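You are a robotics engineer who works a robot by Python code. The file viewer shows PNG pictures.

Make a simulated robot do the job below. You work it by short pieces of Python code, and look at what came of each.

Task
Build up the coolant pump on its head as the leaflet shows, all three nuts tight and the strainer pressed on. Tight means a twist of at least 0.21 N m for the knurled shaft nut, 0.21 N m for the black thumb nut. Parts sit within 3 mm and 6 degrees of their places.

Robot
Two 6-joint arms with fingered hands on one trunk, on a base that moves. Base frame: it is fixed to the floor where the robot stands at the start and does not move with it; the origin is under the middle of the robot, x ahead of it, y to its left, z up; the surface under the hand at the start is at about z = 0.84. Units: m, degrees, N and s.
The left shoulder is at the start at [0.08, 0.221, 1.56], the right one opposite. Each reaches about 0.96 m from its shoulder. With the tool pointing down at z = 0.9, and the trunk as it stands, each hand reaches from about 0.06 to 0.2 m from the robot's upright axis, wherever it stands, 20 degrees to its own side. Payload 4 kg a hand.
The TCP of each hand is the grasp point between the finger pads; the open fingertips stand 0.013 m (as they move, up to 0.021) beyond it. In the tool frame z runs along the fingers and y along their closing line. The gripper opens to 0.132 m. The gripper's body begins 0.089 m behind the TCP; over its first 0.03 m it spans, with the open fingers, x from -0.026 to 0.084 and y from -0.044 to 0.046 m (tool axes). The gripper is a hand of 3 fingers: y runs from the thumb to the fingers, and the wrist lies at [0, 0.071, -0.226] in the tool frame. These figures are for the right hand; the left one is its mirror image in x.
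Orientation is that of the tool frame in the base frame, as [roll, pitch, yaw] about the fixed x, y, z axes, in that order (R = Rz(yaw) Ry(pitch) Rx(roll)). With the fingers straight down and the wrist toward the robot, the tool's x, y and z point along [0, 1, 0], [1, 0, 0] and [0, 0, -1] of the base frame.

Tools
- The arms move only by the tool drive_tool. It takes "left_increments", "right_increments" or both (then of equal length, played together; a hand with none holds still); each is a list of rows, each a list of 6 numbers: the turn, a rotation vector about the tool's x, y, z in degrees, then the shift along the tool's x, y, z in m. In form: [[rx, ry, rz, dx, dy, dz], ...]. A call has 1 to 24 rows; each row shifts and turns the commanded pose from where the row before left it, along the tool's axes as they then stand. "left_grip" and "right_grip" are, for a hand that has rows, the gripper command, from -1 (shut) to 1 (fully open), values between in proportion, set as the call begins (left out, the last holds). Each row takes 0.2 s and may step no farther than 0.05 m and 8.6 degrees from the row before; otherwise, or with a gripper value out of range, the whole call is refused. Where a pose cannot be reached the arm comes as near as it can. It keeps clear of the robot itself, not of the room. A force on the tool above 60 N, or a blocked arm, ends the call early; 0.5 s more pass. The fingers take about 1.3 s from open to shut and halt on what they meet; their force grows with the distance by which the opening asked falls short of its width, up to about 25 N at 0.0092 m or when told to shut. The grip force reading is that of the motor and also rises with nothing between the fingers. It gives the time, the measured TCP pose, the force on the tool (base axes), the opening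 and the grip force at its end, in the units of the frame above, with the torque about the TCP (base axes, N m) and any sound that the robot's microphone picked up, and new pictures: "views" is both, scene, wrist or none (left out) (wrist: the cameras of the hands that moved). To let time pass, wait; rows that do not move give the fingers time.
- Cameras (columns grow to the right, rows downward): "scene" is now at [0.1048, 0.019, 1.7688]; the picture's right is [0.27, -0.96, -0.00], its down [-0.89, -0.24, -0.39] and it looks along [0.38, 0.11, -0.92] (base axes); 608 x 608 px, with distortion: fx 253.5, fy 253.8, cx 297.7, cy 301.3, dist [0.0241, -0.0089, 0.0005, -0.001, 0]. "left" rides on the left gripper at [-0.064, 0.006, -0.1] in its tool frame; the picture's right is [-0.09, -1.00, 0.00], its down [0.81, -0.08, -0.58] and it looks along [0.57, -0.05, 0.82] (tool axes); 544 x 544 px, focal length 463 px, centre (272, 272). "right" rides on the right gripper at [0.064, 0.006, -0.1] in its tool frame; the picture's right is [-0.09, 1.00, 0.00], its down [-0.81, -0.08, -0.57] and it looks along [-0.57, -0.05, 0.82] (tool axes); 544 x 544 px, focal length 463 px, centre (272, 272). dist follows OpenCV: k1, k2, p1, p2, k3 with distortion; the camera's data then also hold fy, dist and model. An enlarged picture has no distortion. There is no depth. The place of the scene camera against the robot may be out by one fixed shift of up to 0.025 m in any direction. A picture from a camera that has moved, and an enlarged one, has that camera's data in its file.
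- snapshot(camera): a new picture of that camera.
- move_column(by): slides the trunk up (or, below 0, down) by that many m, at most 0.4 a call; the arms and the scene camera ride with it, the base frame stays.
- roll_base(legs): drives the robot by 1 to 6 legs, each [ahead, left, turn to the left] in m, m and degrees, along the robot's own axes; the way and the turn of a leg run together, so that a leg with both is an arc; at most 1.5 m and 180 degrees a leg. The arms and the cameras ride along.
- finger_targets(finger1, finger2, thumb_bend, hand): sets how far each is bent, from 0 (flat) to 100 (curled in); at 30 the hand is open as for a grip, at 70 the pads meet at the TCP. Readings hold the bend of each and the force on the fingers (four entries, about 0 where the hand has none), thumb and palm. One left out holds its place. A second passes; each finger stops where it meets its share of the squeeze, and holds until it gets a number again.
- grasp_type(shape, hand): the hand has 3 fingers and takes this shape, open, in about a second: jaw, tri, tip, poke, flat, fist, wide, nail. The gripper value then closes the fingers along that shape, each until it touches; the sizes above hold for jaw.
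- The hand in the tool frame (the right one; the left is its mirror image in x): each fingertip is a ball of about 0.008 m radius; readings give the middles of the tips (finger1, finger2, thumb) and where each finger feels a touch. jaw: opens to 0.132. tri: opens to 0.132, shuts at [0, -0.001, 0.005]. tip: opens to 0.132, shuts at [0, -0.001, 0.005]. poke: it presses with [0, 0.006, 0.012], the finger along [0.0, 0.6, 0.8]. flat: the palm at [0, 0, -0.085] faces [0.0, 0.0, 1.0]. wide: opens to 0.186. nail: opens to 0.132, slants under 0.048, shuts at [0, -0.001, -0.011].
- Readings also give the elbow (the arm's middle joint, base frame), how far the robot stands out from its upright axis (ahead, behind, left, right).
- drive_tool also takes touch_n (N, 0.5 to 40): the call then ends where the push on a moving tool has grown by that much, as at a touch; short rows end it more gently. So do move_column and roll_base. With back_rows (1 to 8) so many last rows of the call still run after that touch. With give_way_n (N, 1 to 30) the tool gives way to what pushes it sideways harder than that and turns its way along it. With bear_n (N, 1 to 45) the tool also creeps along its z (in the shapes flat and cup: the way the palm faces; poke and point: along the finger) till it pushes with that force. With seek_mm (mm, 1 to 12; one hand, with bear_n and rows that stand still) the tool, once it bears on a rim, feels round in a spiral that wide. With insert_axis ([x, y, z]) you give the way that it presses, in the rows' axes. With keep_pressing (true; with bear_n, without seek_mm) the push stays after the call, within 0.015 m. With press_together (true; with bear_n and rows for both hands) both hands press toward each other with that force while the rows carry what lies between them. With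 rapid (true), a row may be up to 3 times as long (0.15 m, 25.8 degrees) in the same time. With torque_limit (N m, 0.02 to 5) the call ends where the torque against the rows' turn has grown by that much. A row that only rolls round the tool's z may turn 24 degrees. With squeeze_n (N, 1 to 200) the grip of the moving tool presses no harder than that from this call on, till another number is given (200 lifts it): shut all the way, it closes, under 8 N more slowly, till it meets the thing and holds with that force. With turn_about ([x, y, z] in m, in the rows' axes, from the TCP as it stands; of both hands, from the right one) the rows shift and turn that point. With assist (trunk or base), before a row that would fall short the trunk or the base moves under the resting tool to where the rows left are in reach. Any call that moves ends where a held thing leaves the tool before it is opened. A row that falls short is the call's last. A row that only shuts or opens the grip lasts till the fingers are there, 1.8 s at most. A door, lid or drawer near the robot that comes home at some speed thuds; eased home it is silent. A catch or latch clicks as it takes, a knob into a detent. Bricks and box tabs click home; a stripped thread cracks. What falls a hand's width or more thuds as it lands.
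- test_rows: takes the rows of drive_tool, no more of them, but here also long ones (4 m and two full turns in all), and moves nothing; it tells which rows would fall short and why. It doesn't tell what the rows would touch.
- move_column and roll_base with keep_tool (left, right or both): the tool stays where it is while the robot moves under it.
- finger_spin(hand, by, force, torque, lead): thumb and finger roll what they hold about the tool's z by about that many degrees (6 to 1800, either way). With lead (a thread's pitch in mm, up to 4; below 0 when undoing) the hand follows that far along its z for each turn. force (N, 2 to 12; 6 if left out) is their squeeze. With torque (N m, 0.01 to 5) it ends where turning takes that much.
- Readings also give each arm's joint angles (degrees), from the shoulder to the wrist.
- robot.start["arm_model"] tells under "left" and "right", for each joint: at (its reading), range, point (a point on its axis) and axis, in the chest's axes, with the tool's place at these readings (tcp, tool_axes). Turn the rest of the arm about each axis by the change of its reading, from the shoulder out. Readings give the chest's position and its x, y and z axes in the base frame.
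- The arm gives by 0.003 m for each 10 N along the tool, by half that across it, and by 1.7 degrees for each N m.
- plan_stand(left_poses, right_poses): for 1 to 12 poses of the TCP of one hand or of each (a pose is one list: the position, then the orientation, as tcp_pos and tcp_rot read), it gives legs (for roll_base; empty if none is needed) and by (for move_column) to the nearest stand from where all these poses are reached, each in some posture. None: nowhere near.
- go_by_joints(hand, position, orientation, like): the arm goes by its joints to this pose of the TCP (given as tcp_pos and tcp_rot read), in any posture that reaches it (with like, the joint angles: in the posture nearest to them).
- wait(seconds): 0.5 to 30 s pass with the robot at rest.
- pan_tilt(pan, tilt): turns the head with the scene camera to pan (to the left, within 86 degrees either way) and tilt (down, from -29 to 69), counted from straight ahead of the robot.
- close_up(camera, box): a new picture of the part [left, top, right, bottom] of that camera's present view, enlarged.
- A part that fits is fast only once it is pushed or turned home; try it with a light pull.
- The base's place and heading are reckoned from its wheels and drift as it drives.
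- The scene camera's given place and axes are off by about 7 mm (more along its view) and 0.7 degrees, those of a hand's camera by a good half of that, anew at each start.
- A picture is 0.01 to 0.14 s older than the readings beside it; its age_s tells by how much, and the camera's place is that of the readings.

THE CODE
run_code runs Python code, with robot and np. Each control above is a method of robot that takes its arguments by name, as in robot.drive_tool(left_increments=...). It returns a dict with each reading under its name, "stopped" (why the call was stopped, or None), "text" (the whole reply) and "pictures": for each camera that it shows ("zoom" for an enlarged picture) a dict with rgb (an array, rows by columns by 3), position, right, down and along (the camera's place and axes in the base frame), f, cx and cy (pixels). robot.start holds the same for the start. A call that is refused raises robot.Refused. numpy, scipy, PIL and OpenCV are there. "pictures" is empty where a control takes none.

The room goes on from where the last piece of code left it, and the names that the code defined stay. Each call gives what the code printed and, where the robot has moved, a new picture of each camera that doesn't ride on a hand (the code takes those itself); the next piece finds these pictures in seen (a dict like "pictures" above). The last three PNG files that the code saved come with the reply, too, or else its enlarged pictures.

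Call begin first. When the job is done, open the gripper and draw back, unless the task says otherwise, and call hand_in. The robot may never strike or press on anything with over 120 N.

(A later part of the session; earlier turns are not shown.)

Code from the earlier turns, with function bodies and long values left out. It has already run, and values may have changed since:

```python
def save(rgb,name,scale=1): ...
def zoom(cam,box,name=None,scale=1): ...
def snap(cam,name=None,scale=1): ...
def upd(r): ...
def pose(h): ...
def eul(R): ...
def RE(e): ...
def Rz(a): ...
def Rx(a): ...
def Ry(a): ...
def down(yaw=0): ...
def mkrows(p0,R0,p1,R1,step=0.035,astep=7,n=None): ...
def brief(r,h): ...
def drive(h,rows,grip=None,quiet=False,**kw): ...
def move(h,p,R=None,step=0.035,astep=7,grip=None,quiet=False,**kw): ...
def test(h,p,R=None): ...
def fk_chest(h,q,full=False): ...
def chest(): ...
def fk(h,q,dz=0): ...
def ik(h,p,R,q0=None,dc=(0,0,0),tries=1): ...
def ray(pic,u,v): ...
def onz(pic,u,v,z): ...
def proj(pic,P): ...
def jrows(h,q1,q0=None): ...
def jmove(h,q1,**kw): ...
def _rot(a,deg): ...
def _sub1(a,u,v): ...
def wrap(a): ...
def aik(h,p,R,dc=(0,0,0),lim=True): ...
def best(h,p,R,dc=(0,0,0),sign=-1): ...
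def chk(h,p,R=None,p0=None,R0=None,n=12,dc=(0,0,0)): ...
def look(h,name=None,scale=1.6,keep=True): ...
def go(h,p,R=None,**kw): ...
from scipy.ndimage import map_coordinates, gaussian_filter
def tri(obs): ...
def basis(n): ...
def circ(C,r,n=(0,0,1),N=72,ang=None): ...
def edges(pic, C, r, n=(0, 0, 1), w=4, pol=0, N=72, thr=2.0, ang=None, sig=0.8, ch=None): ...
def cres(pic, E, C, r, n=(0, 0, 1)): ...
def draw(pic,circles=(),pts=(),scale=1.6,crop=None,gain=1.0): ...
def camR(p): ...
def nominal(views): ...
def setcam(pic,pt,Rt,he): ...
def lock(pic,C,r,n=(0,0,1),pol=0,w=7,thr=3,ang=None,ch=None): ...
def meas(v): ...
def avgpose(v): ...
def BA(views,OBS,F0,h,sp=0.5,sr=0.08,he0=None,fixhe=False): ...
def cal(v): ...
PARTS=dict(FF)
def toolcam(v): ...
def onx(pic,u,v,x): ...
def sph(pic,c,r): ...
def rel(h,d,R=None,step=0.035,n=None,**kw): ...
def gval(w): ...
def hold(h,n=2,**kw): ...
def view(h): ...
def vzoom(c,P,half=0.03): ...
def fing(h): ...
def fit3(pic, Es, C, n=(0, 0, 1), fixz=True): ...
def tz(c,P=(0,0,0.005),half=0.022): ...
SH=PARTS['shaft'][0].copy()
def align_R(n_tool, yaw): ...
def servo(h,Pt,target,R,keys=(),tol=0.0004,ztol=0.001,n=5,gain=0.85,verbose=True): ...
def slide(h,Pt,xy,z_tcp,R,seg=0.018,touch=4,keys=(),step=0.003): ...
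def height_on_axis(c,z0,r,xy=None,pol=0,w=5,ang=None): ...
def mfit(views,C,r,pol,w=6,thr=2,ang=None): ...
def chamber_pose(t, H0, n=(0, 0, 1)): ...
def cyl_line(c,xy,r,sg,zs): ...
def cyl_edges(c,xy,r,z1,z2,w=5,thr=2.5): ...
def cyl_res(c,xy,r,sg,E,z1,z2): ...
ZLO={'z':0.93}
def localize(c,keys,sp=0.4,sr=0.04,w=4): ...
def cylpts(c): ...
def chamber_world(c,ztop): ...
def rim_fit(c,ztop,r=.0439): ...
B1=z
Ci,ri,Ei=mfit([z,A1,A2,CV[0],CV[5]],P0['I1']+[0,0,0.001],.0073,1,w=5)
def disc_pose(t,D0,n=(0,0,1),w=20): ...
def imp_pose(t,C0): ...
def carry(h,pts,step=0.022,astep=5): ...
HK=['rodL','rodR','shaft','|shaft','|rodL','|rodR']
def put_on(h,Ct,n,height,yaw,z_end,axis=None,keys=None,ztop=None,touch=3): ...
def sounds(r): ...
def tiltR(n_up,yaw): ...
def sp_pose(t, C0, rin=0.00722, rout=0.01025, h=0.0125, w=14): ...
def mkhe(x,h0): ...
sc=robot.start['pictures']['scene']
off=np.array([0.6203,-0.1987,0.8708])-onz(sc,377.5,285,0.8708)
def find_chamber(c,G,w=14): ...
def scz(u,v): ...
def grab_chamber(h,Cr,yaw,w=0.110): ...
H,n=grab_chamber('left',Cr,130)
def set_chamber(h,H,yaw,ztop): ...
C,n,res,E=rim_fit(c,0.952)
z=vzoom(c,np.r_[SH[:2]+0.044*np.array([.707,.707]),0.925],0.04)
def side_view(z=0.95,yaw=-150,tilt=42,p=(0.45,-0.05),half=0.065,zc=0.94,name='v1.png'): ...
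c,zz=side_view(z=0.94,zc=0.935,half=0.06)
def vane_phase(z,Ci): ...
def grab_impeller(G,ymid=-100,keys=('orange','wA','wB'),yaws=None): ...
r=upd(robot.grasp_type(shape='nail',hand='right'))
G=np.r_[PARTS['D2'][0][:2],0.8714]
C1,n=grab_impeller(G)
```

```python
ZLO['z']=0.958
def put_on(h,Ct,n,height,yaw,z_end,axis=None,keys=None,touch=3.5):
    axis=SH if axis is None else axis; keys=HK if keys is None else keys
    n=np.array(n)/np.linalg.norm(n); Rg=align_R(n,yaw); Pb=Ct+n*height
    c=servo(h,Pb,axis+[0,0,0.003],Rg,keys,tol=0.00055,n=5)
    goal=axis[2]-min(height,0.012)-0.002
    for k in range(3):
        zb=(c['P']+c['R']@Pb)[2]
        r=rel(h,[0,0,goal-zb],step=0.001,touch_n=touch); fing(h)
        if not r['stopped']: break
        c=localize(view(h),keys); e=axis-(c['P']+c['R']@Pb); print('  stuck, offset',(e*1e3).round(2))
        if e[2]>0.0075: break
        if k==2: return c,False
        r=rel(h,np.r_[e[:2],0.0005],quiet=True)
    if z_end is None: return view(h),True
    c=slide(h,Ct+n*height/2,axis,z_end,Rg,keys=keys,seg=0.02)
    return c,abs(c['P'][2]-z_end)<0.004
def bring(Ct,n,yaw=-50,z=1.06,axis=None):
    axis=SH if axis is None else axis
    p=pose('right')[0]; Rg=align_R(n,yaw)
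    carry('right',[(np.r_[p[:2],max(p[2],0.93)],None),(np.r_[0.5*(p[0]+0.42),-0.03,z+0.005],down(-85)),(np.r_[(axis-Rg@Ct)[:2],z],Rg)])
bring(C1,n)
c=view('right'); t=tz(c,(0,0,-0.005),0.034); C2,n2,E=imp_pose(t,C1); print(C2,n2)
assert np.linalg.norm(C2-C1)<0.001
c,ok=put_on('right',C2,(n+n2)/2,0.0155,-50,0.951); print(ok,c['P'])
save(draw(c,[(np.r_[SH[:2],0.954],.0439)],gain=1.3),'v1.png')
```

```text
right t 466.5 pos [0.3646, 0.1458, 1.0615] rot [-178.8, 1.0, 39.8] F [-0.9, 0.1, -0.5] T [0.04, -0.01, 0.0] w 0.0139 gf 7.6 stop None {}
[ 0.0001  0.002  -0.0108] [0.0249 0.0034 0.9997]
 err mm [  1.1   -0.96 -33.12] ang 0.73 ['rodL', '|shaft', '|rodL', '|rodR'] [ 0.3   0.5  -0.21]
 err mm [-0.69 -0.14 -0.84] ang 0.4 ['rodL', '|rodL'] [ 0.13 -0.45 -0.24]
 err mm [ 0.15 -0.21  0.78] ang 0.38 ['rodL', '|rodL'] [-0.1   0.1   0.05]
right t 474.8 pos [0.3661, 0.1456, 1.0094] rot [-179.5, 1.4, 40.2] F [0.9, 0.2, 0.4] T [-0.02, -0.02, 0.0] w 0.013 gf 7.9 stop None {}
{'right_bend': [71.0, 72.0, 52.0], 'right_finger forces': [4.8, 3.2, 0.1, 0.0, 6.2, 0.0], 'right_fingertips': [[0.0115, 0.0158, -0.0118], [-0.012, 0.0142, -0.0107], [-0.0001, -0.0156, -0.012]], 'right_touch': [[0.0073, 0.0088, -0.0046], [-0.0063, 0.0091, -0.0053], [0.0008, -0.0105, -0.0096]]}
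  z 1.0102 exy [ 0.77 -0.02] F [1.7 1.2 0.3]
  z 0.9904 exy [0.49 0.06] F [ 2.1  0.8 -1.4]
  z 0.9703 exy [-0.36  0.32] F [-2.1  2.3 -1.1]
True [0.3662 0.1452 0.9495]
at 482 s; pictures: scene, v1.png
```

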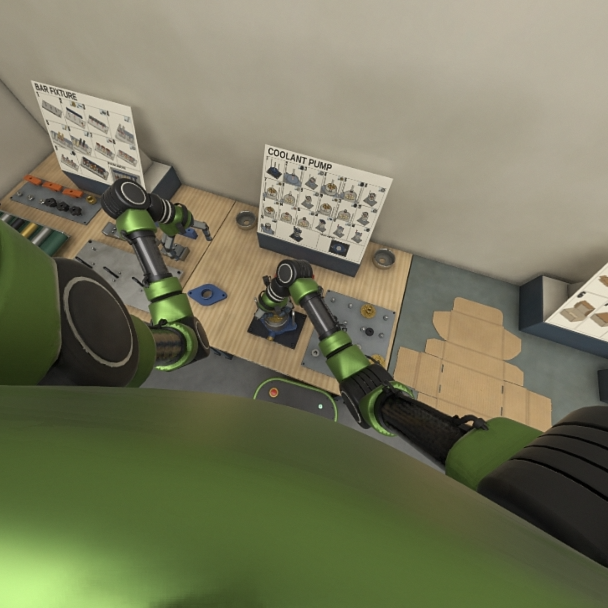

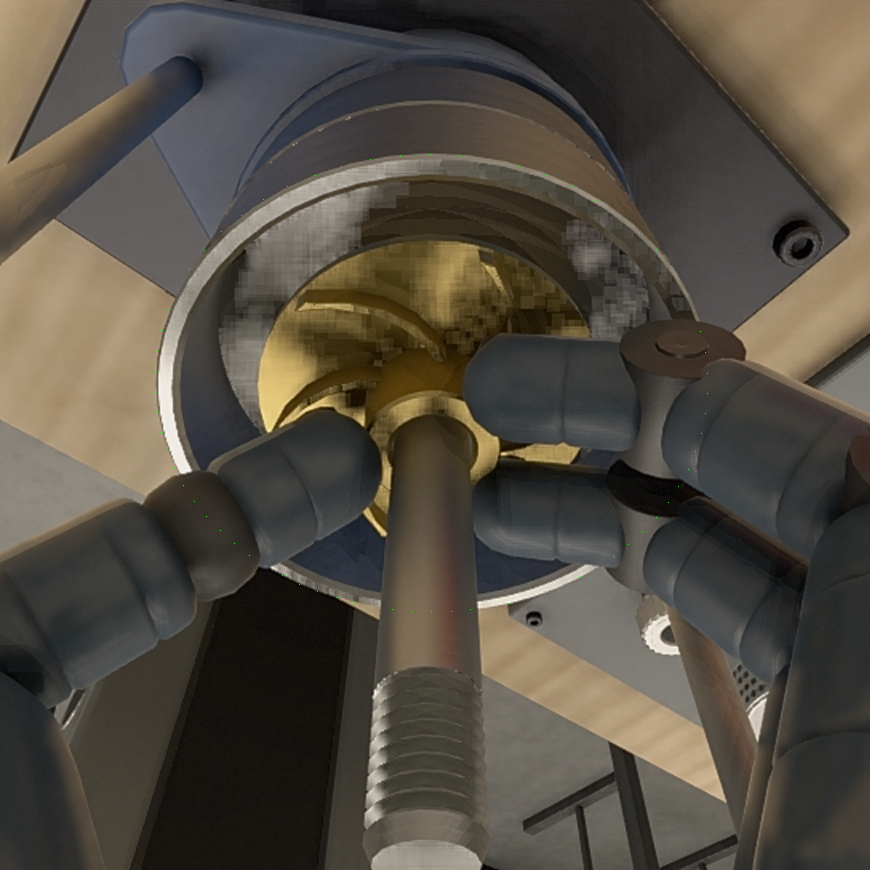

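```python
def release_check(zexp,r_,w=0.022,name='v2.png',half=0.045):
    r=hold('right',3,grip=gval(w)); print(sounds(r))
    r=rel('right',[0,0,0.025],step=0.008,touch_n=5,quiet=True)
    c=localize(view('right'),HK); z=vzoom(c,np.r_[SH[:2],zexp-0.004],half)
    print('seat',height_on_axis(z,zexp,r_,pol=-1,w=8,ang=np.r_[-80:160:4]),'expected',zexp)
    save(draw(z,[(np.r_[SH[:2],zexp],r_)],gain=1.3),name)
    rel('right',[0,0,1.068-c['P'][2]],step=0.015,touch_n=5,quiet=True)
release_check(0.946,.0104)
def grab_spacer(G,yaw,keys,pol=1,w=0.028):
    h='right'; Rp=down(yaw)
    go(h,G+[0,0,0.035],Rp,grip=gval(w),quiet=True)
    c=localize(view(h),keys); z=vzoom(c,G,0.025); Ci,r_,E=lock(z,G,.00722,pol=pol,w=14,thr=1.2); print('spacer',Ci,r_,len(E))
    assert abs(r_-.00722)<.0004
    c=servo(h,[0,0.0015,0],Ci+[0,0,0.020],Rp,keys,tol=0.0008,n=3)
    r=rel(h,[0,0,-0.011],step=0.003,touch_n=2.5,quiet=True)
    if not r['stopped']: r=rel(h,[0,0,-0.010],step=0.0008,touch_n=2.5,quiet=True)
    brief(r,h); fing(h)
    if r[h+'_tcp_pos'][2]>0.8635: save(draw(view(h),gain=1.6),'v1.png'); raise RuntimeError('stopped high')
    r=hold(h,2,grip=-1,squeeze_n=6,quiet=True); r=hold(h,2); fing(h)
    c=view(h); Ct=c['R'].T@(Ci-c['P']); t=tz(c); Cq,n,E=sp_pose(t,Ct+[0,0.0007,0])
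    r=rel(h,[0,0,0.008],step=0.002,quiet=True); r=rel(h,[0,0,0.03],step=0.008); fing(h)
    c=view(h); t=tz(c); C1,n,E=sp_pose(t,Cq); save(draw(t,[],E,gain=1.5),'v1.png'); return C1,n
go('right',[0.38,-0.10,1.06],down(-100),quiet=True)
r=upd(robot.grasp_type(shape='tip',hand='right')); hold('right',2,grip=gval(0.028),quiet=True)
C1,n=grab_spacer(np.r_[PARTS['white'][0][:2],0.859],-115,('wB','wA','strainer'))
```

```text
right t 483.7 pos [0.3668, 0.1453, 0.9507] rot [-179.6, 1.2, 39.9] F [0.0, -0.2, -0.8] T [0.04, -0.01, 0.04] w 0.0213 gf 0.0 stop None {}
[]
seat (array([0.3677, 0.1435, 0.9462]), np.float64(10.64), 35) expected 0.946
spacer [ 0.3182 -0.1578  0.859 ] 0.006945581645695688 32
 err mm [ -0.28   0.4  -16.65] ang 0.5 ['wB', 'wA', 'strainer'] [-0.3   0.57 -0.18]
 err mm [-0.21  0.05  0.06] ang 0.31 ['strainer'] [-0.12  0.03  0.1 ]
right t 504.0 pos [0.3179, -0.1571, 0.8635] rot [179.8, -0.1, -24.8] F [0.1, -0.4, 2.4] T [-0.03, 0.03, 0.0] w 0.0282 gf 0.0 stop stopped in row 10 (right hand): the force on the tool changed by as much as was asked; the commanded pose now lies on the row's line, as far along as the tool got {}
{'right_bend': [62.0, 62.0, 61.0], 'right_finger forces': [0.0, 0.8, 0.0, 0.1, 0.6, 0.1], 'right_fingertips': [[0.0123, 0.0224, 0.0054], [-0.0117, 0.0228, 0.0053], [0.0011, -0.0229, 0.0038]], 'right_touch': [None, [-0.0114, 0.021, 0.0152], [-0.0014, -0.0249, 0.0151]]}
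right t 505.7 pos [0.318, -0.1576, 0.8633] rot [179.8, -0.1, -24.8] F [0.2, -1.0, 0.2] T [-0.03, 0.02, 0.0] w 0.0124 gf 6.3 stop None {}
{'right_bend': [66.0, 67.0, 66.0], 'right_finger forces': [3.0, 2.5, 0.1, 0.0, 5.4, 0.1], 'right_fingertips': [[0.0123, 0.0157, 0.0046], [-0.0116, 0.0132, 0.0049], [0.0002, -0.0156, 0.0034]], 'right_touch': [[0.007, 0.0116, 0.0042], [-0.006, 0.0104, 0.0058], [0.0011, -0.0078, 0.0045]]}
  top only [0.0007 0.0032 0.003 ] [0.03   0.0096 0.9995]  both [0.0007 0.0032 0.003 ] [ 0.0325 -0.023   0.9992] 62 28 0.28
right t 509.0 pos [0.3182, -0.1565, 0.8996] rot [179.8, -0.1, -24.8] F [-0.3, 0.2, 0.0] T [0.0, 0.03, 0.05] w 0.0124 gf 6.1 stop None {}
{'right_bend': [66.0, 67.0, 66.0], 'right_finger forces': [3.0, 2.6, 0.0, 0.0, 5.4, 0.1], 'right_fingertips': [[0.0123, 0.0157, 0.0046], [-0.0116, 0.0132, 0.0049], [0.0002, -0.0156, 0.0034]], 'right_touch': [[0.0069, 0.0111, 0.0042], [-0.0061, 0.0102, 0.0044], [0.0012, -0.0087, 0.0049]]}
  top only [0.0014 0.0033 0.0022] [ 0.003  -0.0149  0.9999]  both [0.0013 0.0033 0.0025] [-0.0132 -0.0332  0.9994] 64 27 0.29
at 509 s; pictures: scene, v2.png, v1.png
```

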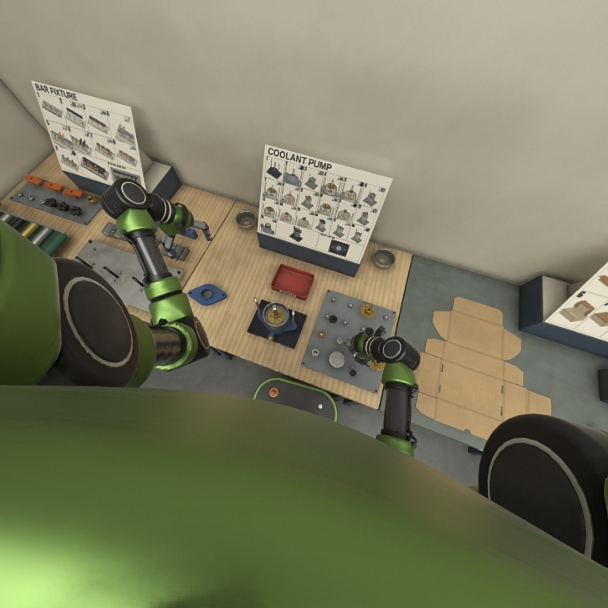

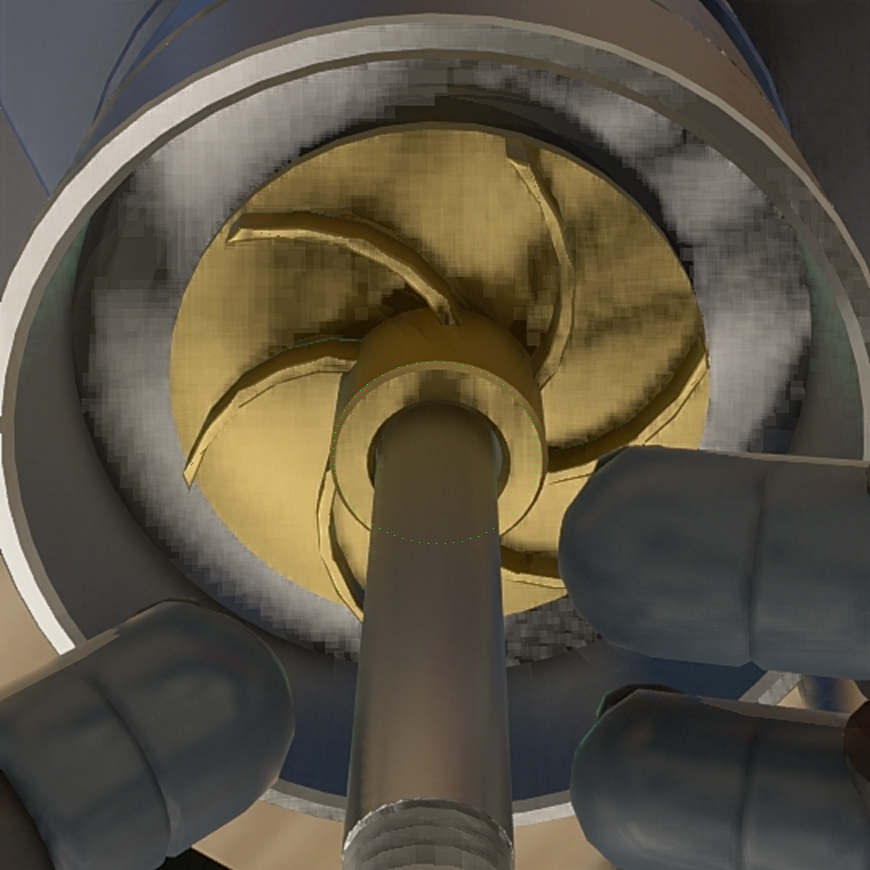

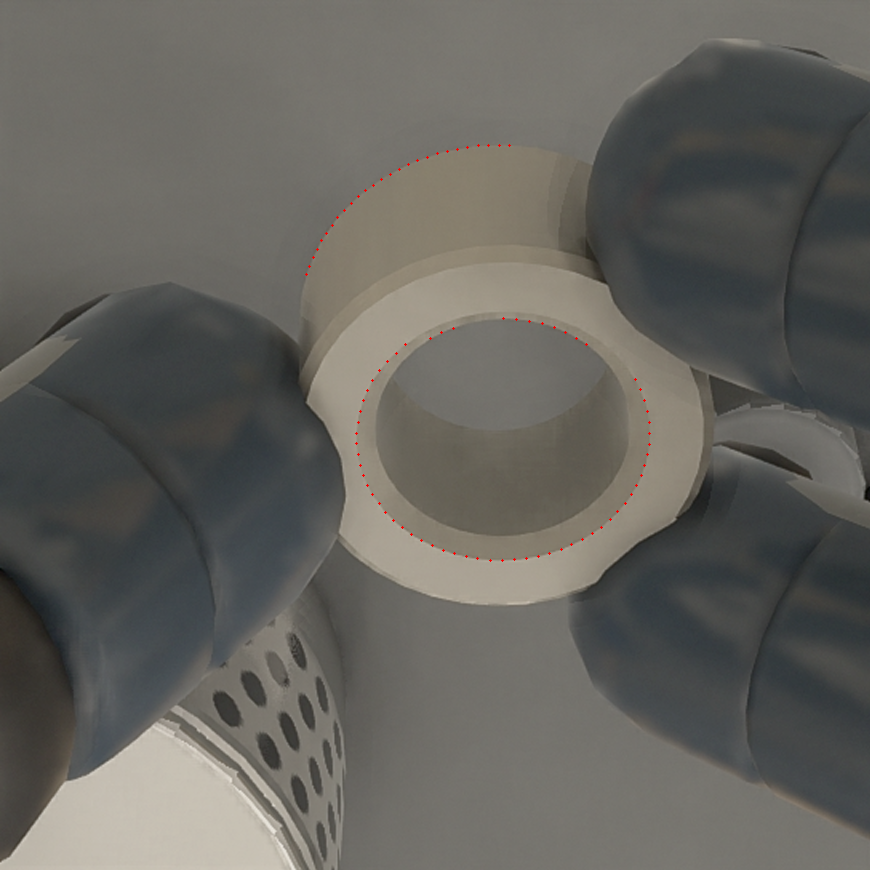

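```python
def sp_pose(t,C0,rin=.00722,rout=.01025,h=.0125,w=14):
    n=np.array([0,0,1.]); C=np.array(C0,float); A=np.r_[55:306:4]
    for ww in(w,7):
        E=edges(t,C,rin,n,w=ww,pol=1,thr=1.0,ang=A if ww<10 else None)
        C,_,_=fit3(t,[(E,rin,0)],C,n,fixz=True)
    for ww in(8,3):
        E=edges(t,C,rin,n,w=min(ww,4),pol=1,thr=1.0,ang=A)
        Eb=edges(t,C+(h-.0005)*n,rout,n,w=ww,pol=0,thr=2.5,ang=np.r_[-70:12:3])
        Et=edges(t,C,rout-.0005,n,w=3,pol=-1,thr=1.0,ang=np.r_[-60:12:3])
        C,n,res=fit3(t,[(E,rin,0),(Eb,rout,h-.0005)]+([(Et,rout-.0005,0)] if ww<5 and len(Et)>8 else []),C,n,fixz=False)
    print('  pose',C,n,len(E),len(Eb),len(Et),round(res,2))
    return C,n,np.vstack([E,Eb,Et])
C1,n,E=sp_pose(t,C1,w=7); im1=draw(t,[],E,gain=1.5)
bring(C1,n,z=1.07)
c=view('right'); t=tz(c); C2,n2,E=sp_pose(t,C1,w=7); im2=draw(t,[],E,gain=1.5); save(np.hstack([im1,im2]),'v2.png')
assert np.linalg.norm(C2-C1)<0.0012
c,ok=put_on('right',(C1+C2)/2,(n+n2)/2,0.0125,-50,0.9645); print(ok,c['P'])
save(draw(c,[(np.r_[SH[:2],0.954],.0439)],gain=1.3),'v1.png')
```

```text
pose [-0.0028  0.0038  0.0043] [0.0281 0.0362 0.999 ] 19 7 1 0.39
right t 515.1 pos [0.3669, 0.1502, 1.0697] rot [-177.8, 1.6, 40.5] F [0.1, 1.4, 0.1] T [0.01, 0.0, 0.02] w 0.0128 gf 5.4 stop None {}
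  pose [-0.0038  0.0037  0.006 ] [-0.0377 -0.0264  0.9989] 19 0 4 0.45
Traceback (most recent call last):
  File "code71", line 17, in <module>
    assert np.linalg.norm(C2-C1)<0.0012
           ^^^^^^^^^^^^^^^^^^^^^^^^^^^^
AssertionError
at 516 s; pictures: scene, v2.png
```

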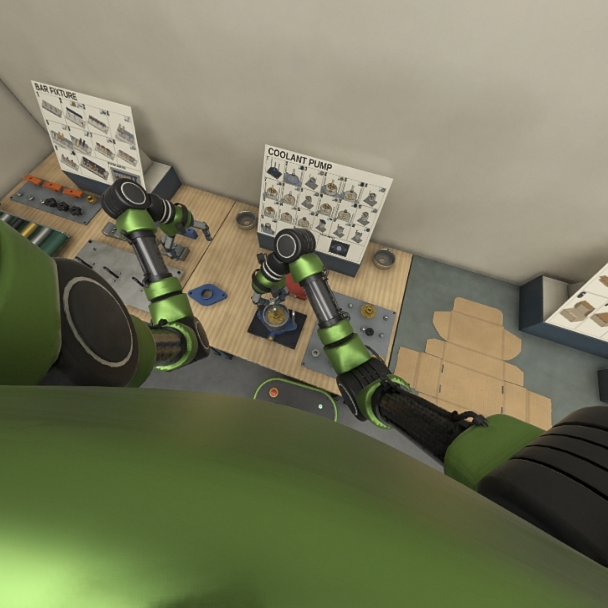

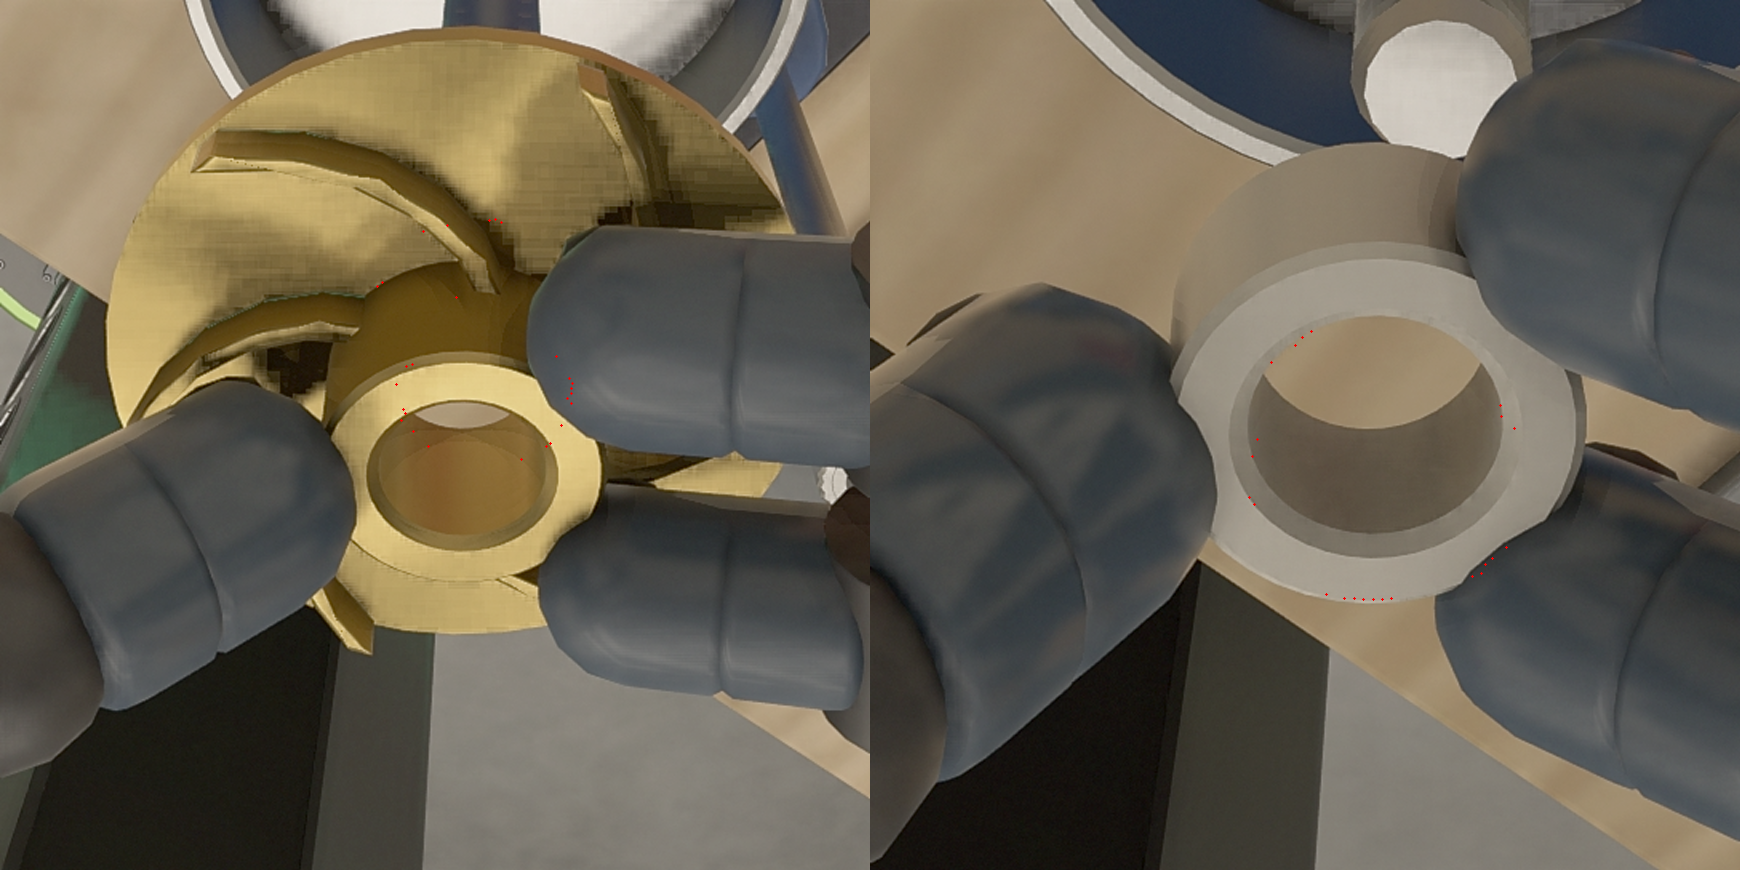

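```python
C2,n2,E=sp_pose(t,np.array([0.0012,0.0033,0.0026]),w=7); save(draw(t,[],E,gain=1.3),'v2.png')
```

```text
pose [0.0016 0.0034 0.0023] [-0.0301 -0.0231  0.9993] 55 17 10 0.17
at 516 s; pictures: v2.png
```

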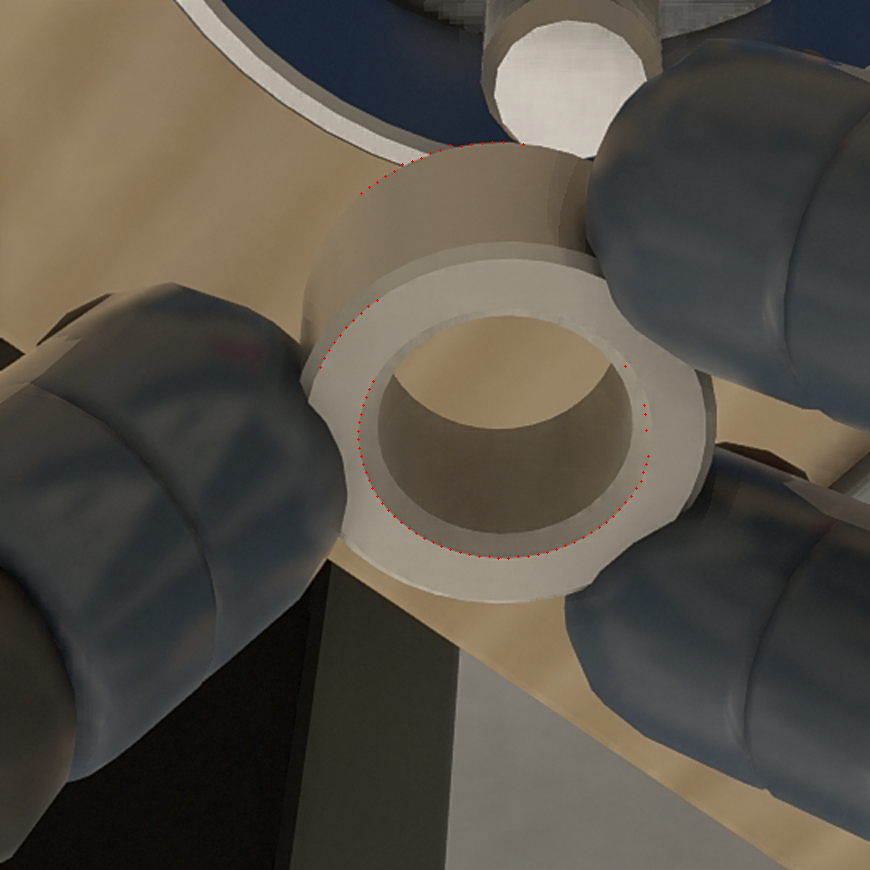

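```python
c,ok=put_on('right',np.array([0.0014,0.0034,0.0025]),np.array([-0.02,-0.027,1]),0.0125,-50,0.9635); print(ok,c['P'])
if ok: release_check(0.9587,.0098,w=0.024,name='v1.png',half=0.03)
else: save(draw(c,gain=1.3),'v1.png')
```

```text
err mm [ -0.64  -4.88 -30.95] ang 4.53 ['rodL', 'shaft', '|shaft', '|rodL', '|rodR'] [-0.38 -0.14  0.11]
 err mm [-0.73  0.61  1.12] ang 0.23 ['rodL', '|shaft', '|rodL'] [-0.13  0.87  0.27]
 err mm [-0.01  0.02 -0.77] ang 0.18 ['rodL', '|shaft', '|rodL'] [-0.58 -0.09 -0.05]
right t 523.8 pos [0.3639, 0.146, 1.0207] rot [178.7, -1.1, 40.0] F [-0.3, -0.5, 0.2] T [-0.02, 0.01, -0.01] w 0.0116 gf 6.3 stop None {}
{'right_bend': [66.0, 67.0, 66.0], 'right_finger forces': [4.2, 2.5, 0.0, 0.1, 5.1, 0.0], 'right_fingertips': [[0.0123, 0.0157, 0.0046], [-0.0121, 0.0129, 0.0057], [0.0002, -0.0138, 0.0044]], 'right_touch': [[0.0076, 0.0113, 0.0042], [-0.0058, 0.0101, 0.0053], [0.0012, -0.0084, 0.0046]]}
  z 1.0213 exy [-0.  -0.3] F [ 0.  -0.2 -0.7]
  z 1.001 exy [0.19 0.8 ] F [0.5 1.7 0.7]
  z 0.9806 exy [-0.39  0.42] F [-0.2  0.   0.2]
True [0.3641 0.1449 0.9633]
right t 532.6 pos [0.3648, 0.1455, 0.9632] rot [178.6, -1.1, 40.0] F [-0.9, -0.5, 0.0] T [0.02, -0.01, -0.03] w 0.023 gf 0.0 stop None {}
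[]
seat (array([0.3673, 0.1441, 0.9592]), np.float64(10.49), 40) expected 0.9587
at 538 s; pictures: scene, v1.png
```

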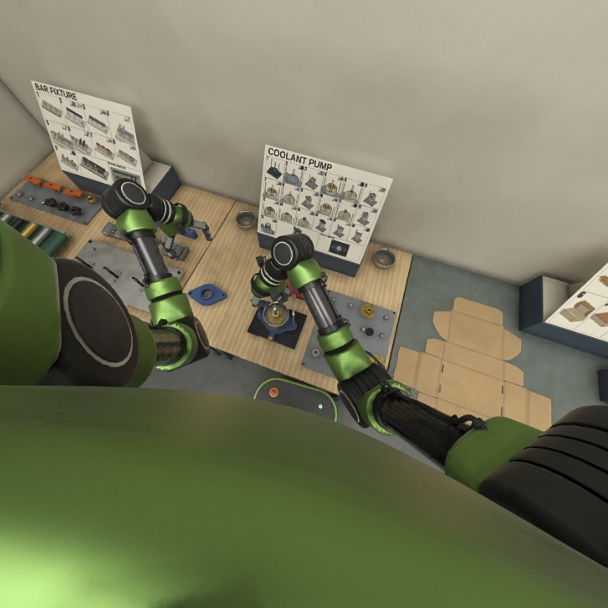

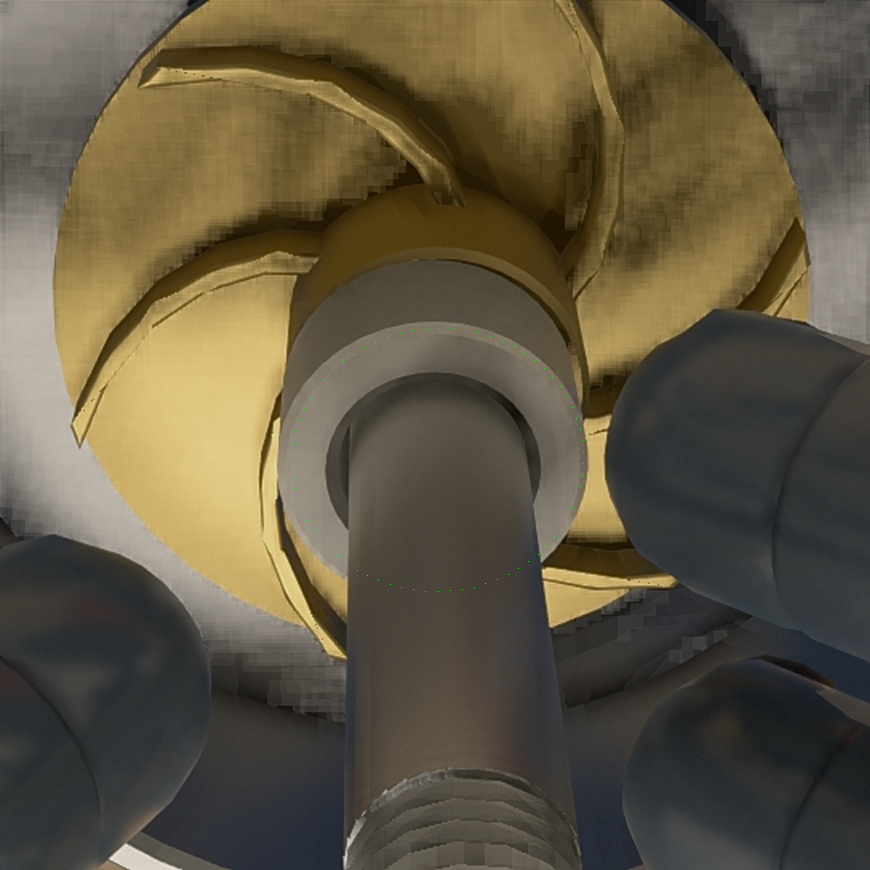

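```python
print('bench back corner left',onz(sc,*scz(474,10),0.84)+off,'back right',onz(sc,412,254,0.84)+off)
for dz in(-0.14,-0.18,-0.22,-0.26):
    print(dz,[round(best('left',(0.79,0.417,0.868),down(y),(0,0,dz))[1]) for y in(135,150,165,175)],[round(best('left',(0.79,0.417,0.95),down(y),(0,0,dz))[1]) for y in(135,150,165,175)])
go('right',[0.45,-0.08,1.09],down(-100),quiet=True)
go('right',[0.55,-0.22,1.11],down(-140),grip=gval(0.112))
print(chk('left',[0.50,0.44,1.12],down(160))); go('left',[0.50,0.44,1.12],down(160))
r=upd(robot.move_column(by=-0.14)); brief(r,'right'); brief(r,'left'); print(r['chest position'])
G=np.array([0.7567,-0.2054,0.8708])
print(chk('right',np.r_[G[:2],0.95],down(-140)))
go('right',np.r_[G[:2],0.95],down(-140),touch_n=8)
c=view('right'); save(draw(c,[(G,.0439),(G-[0,0,.0263],.0128)],gain=1.2),'v1.png')
```

```text
bench back corner left [0.9028 0.5141 0.84  ] back right [ 0.826  -0.3255  0.84  ]
-0.14 [-99, -99, -99, -99] [-99, -99, 15, 23]
-0.18 [-99, -99, -99, -99] [-99, 18, 32, 19]
-0.22 [-99, -99, -99, 23] [-99, 31, 29, 17]
-0.26 [-99, 16, 32, 19] [23, 37, 26, 15]
right t 542.4 pos [0.5503, -0.2217, 1.1103] rot [179.8, 0.1, -50.2] F [-0.3, -0.8, 0.2] T [-0.01, 0.01, 0.01] w 0.1103 gf 0.1 stop None {}
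(np.float64(12.7), np.float64(1.6), array([ 34.,  12.,   0., 109.,  32., -94., 136.]))
left t 543.8 pos [0.4996, 0.4406, 1.12] rot [-179.9, 0.1, -110.1] F [0.7, 0.6, 0.6] T [-0.02, 0.03, -0.04] w 0.0976 gf 0.1 stop None {}
right t 546.1 pos [0.5492, -0.2207, 0.9708] rot [179.8, 0.0, -50.2] F [0.1, -0.1, 0.2] T [-0.01, 0.01, 0.02] w 0.1103 gf 0.0 stop None {}
left t 546.1 pos [0.4996, 0.4408, 0.9806] rot [-179.9, 0.2, -110.2] F [-0.1, -0.6, -1.0] T [0.03, -0.01, -0.02] w 0.0976 gf 0.1 stop None {}
[0.0029, -0.0003, 1.42]
(np.float64(26.3), np.float64(6.8), array([  3.,  42.,   0.,  55.,  28., -68., 134.]))
right t 555.0 pos [0.7575, -0.2053, 0.9509] rot [179.8, 0.0, -50.2] F [-0.7, -0.1, -0.1] T [0.0, -0.02, 0.01] w 0.1103 gf 0.1 stop None {}
at 556 s; pictures: scene, v1.png
```

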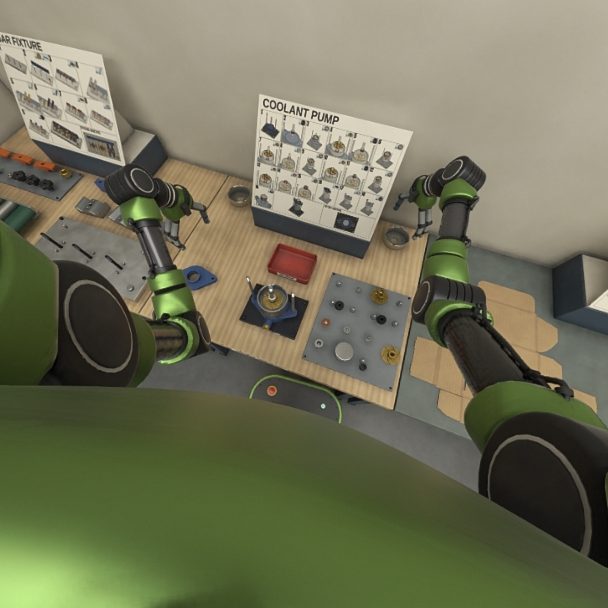

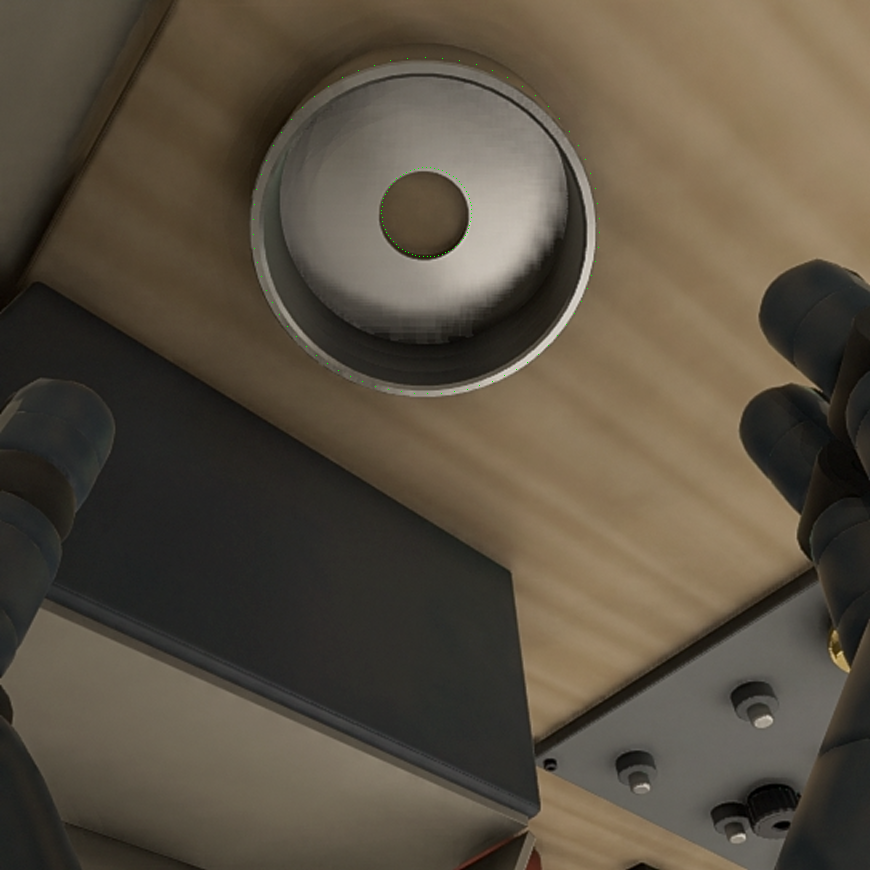

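```python
print('stand side',onz(c,35/1.6,283/1.6,0.84),onz(c,511/1.6,571/1.6,0.84),'back edge',onz(c,175/1.6,0,0.84))
Ch,Cr,E=find_chamber(c,G); print(chk('right',np.r_[Cr[:2],0.866],down(-140)))
H,n=grab_chamber('right',Cr,-140)
carry('right',[([0.70,-0.21,0.95],None),([0.55,-0.20,0.96],down(-120))],step=0.025)
r=upd(robot.move_column(by=0.14)); brief(r,'right'); print(r['chest position'])
```

```text
stand side [ 0.8422 -0.118   0.84  ] [ 0.6448 -0.1031  0.84  ] back edge [ 0.8377 -0.2127  0.84  ]
hole [ 0.7568 -0.2041  0.8445] 12.84 rim [ 0.7569 -0.2042  0.8708] 43.97
(np.float64(34.4), np.float64(2.3), array([  3.,  45.,   0.,  36.,  32., -54., 124.]))
 err mm [ -0.83   1.79 -53.3 ] ang 0.32 [] [0. 0. 0.]
 err mm [-1.63 -1.94  1.34] ang 0.26 [] [0. 0. 0.]
 err mm [ 0.9   0.93 -0.8 ] ang 0.31 [] [0. 0. 0.]
hole [ 0.7571 -0.2038  0.8445] 12.84 rim [ 0.7573 -0.2038  0.8708] 44.05
right t 562.9 pos [0.7579, -0.2054, 0.8675] rot [179.8, 0.0, -50.2] F [-0.1, -0.5, 0.5] T [0.01, 0.0, 0.01] w 0.1103 gf 0.1 stop None {}
right t 565.8 pos [0.7575, -0.2043, 0.8679] rot [179.9, -0.2, -49.8] F [-0.3, -0.4, 0.3] T [-0.03, 0.06, -0.02] w 0.0805 gf 14.7 stop None {}
{'right_bend': [45.0, 45.0, 46.0], 'right_finger forces': [8.0, 7.7, 0.0, 0.1, 15.5, 0.1], 'right_fingertips': [[0.0122, 0.0486, 0.0051], [-0.0119, 0.0494, 0.0048], [0.0002, -0.0489, 0.0035]], 'right_touch': [[0.011, 0.0426, 0.0053], [-0.01, 0.044, 0.005], [0.0012, -0.0439, 0.0044]]}
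[-0.0007  0.0004  0.0234] [-0.0008  0.0017  0.0231] [-0.0121 -0.0009  0.9999] 0.1912401418292165
right t 569.0 pos [0.7573, -0.2042, 0.912] rot [-179.9, 0.0, -49.8] F [-0.5, 0.7, -3.6] T [0.01, 0.04, 0.03] w 0.0805 gf 15.2 stop None {}
[-0.0005  0.0016  0.0234] [ 0.003  -0.0052  1.    ] 0.14973359010565726
right t 573.3 pos [0.5532, -0.2005, 0.9602] rot [179.6, -0.3, -30.2] F [-0.5, -0.6, -3.5] T [0.01, -0.04, 0.02] w 0.0807 gf 14.7 stop None {}
right t 575.7 pos [0.5526, -0.2016, 1.0985] rot [179.5, -0.3, -30.2] F [0.4, -0.6, -2.8] T [-0.03, -0.01, 0.02] w 0.0806 gf 14.8 stop None {}
[0.0048, 0.0004, 1.5604]
at 576 s; pictures: scene, v1.png
```

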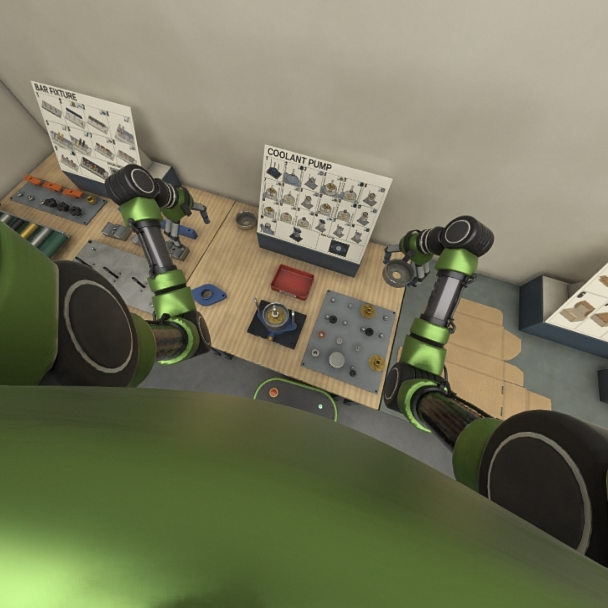

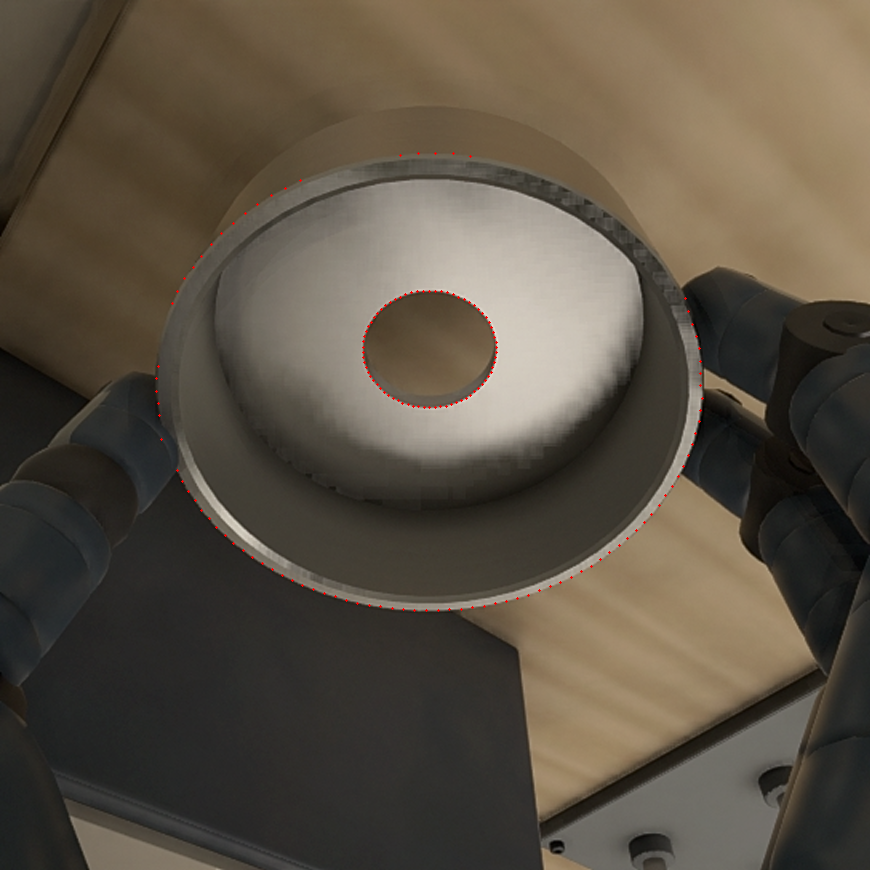

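```python
carry('right',[([0.46,-0.08,1.09],down(-95)),(np.r_[SH[:2],1.085],down(-45))],step=0.025)
ZLO['z']=0.965
c=set_chamber('right',H,-45,0.982)
r=hold('right',6,bear_n=5); c=localize(view('right'),HK); print('hole at',c['P']+c['R']@H)
```

```text
right t 580.6 pos [0.3679, 0.1425, 1.0862] rot [179.9, 0.4, 44.9] F [0.4, 0.0, -2.9] T [0.0, 0.01, 0.01] w 0.0806 gf 15.5 stop None {}
in hand [-0.0001  0.0016  0.0235] [ 0.0114 -0.0223  0.9997]
 err mm [ -0.54   2.59 -29.45] ang 0.27 ['rodL', '|rodL'] [-0.18 -0.5  -0.05]
 err mm [0.16 0.19 1.26] ang 0.4 ['rodL', 'shaft', '|shaft', '|rodL'] [-0.5   0.21  0.39]
  z 1.0551 exy [0.11 0.21] F [ 0.4 -0.9 -3.8]
  z 1.0265 exy [-0.15 -0.43] F [-0.8 -0.4 -2.3]
  z 0.9985 exy [0.2  0.18] F [-0.5 -0.7 -3.2]
 err mm [-0.55  0.38 -8.13] ang 0.31 ['rodR', 'shaft', '|shaft', '|rodL', '|rodR'] [-0.21  0.16  0.54]
 err mm [ 0.33 -0.06 -0.24] ang 0.46 ['rodR', 'shaft', '|shaft', '|rodL', '|rodR'] [ 0.3  -0.16  0.28]
right t 596.9 pos [0.3672, 0.146, 0.9797] rot [179.9, 0.3, 44.8] F [-1.5, 1.2, -1.8] T [-0.04, -0.01, -0.02] w 0.08 gf 15.2 stop stopped in row 15 (right hand): the force on the tool changed by as much as was asked; the commanded pose now lies on the row's line, as far along as the tool got {}
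{'right_bend': [45.0, 45.0, 46.0], 'right_finger forces': [8.2, 7.6, 0.0, 0.1, 15.9, 0.0], 'right_fingertips': [[0.0122, 0.0486, 0.0051], [-0.0118, 0.0487, 0.0052], [0.0002, -0.0489, 0.0035]], 'right_touch': [[0.0111, 0.0435, 0.0043], [-0.01, 0.0433, 0.0052], [0.0006, -0.0429, 0.0043]]}
hole at [0.3676 0.1438 0.9556] expected z 0.9557 [0.4, -0.5, -1.9]
right t 598.8 pos [0.3664, 0.1445, 0.979] rot [179.7, 0.3, 44.9] F [-1.3, -0.2, 1.5] T [-0.11, -0.08, -0.01] w 0.08 gf 14.8 stop None {}
hole at [0.3669 0.1437 0.9553]
at 599 s; pictures: scene, v1.png
```

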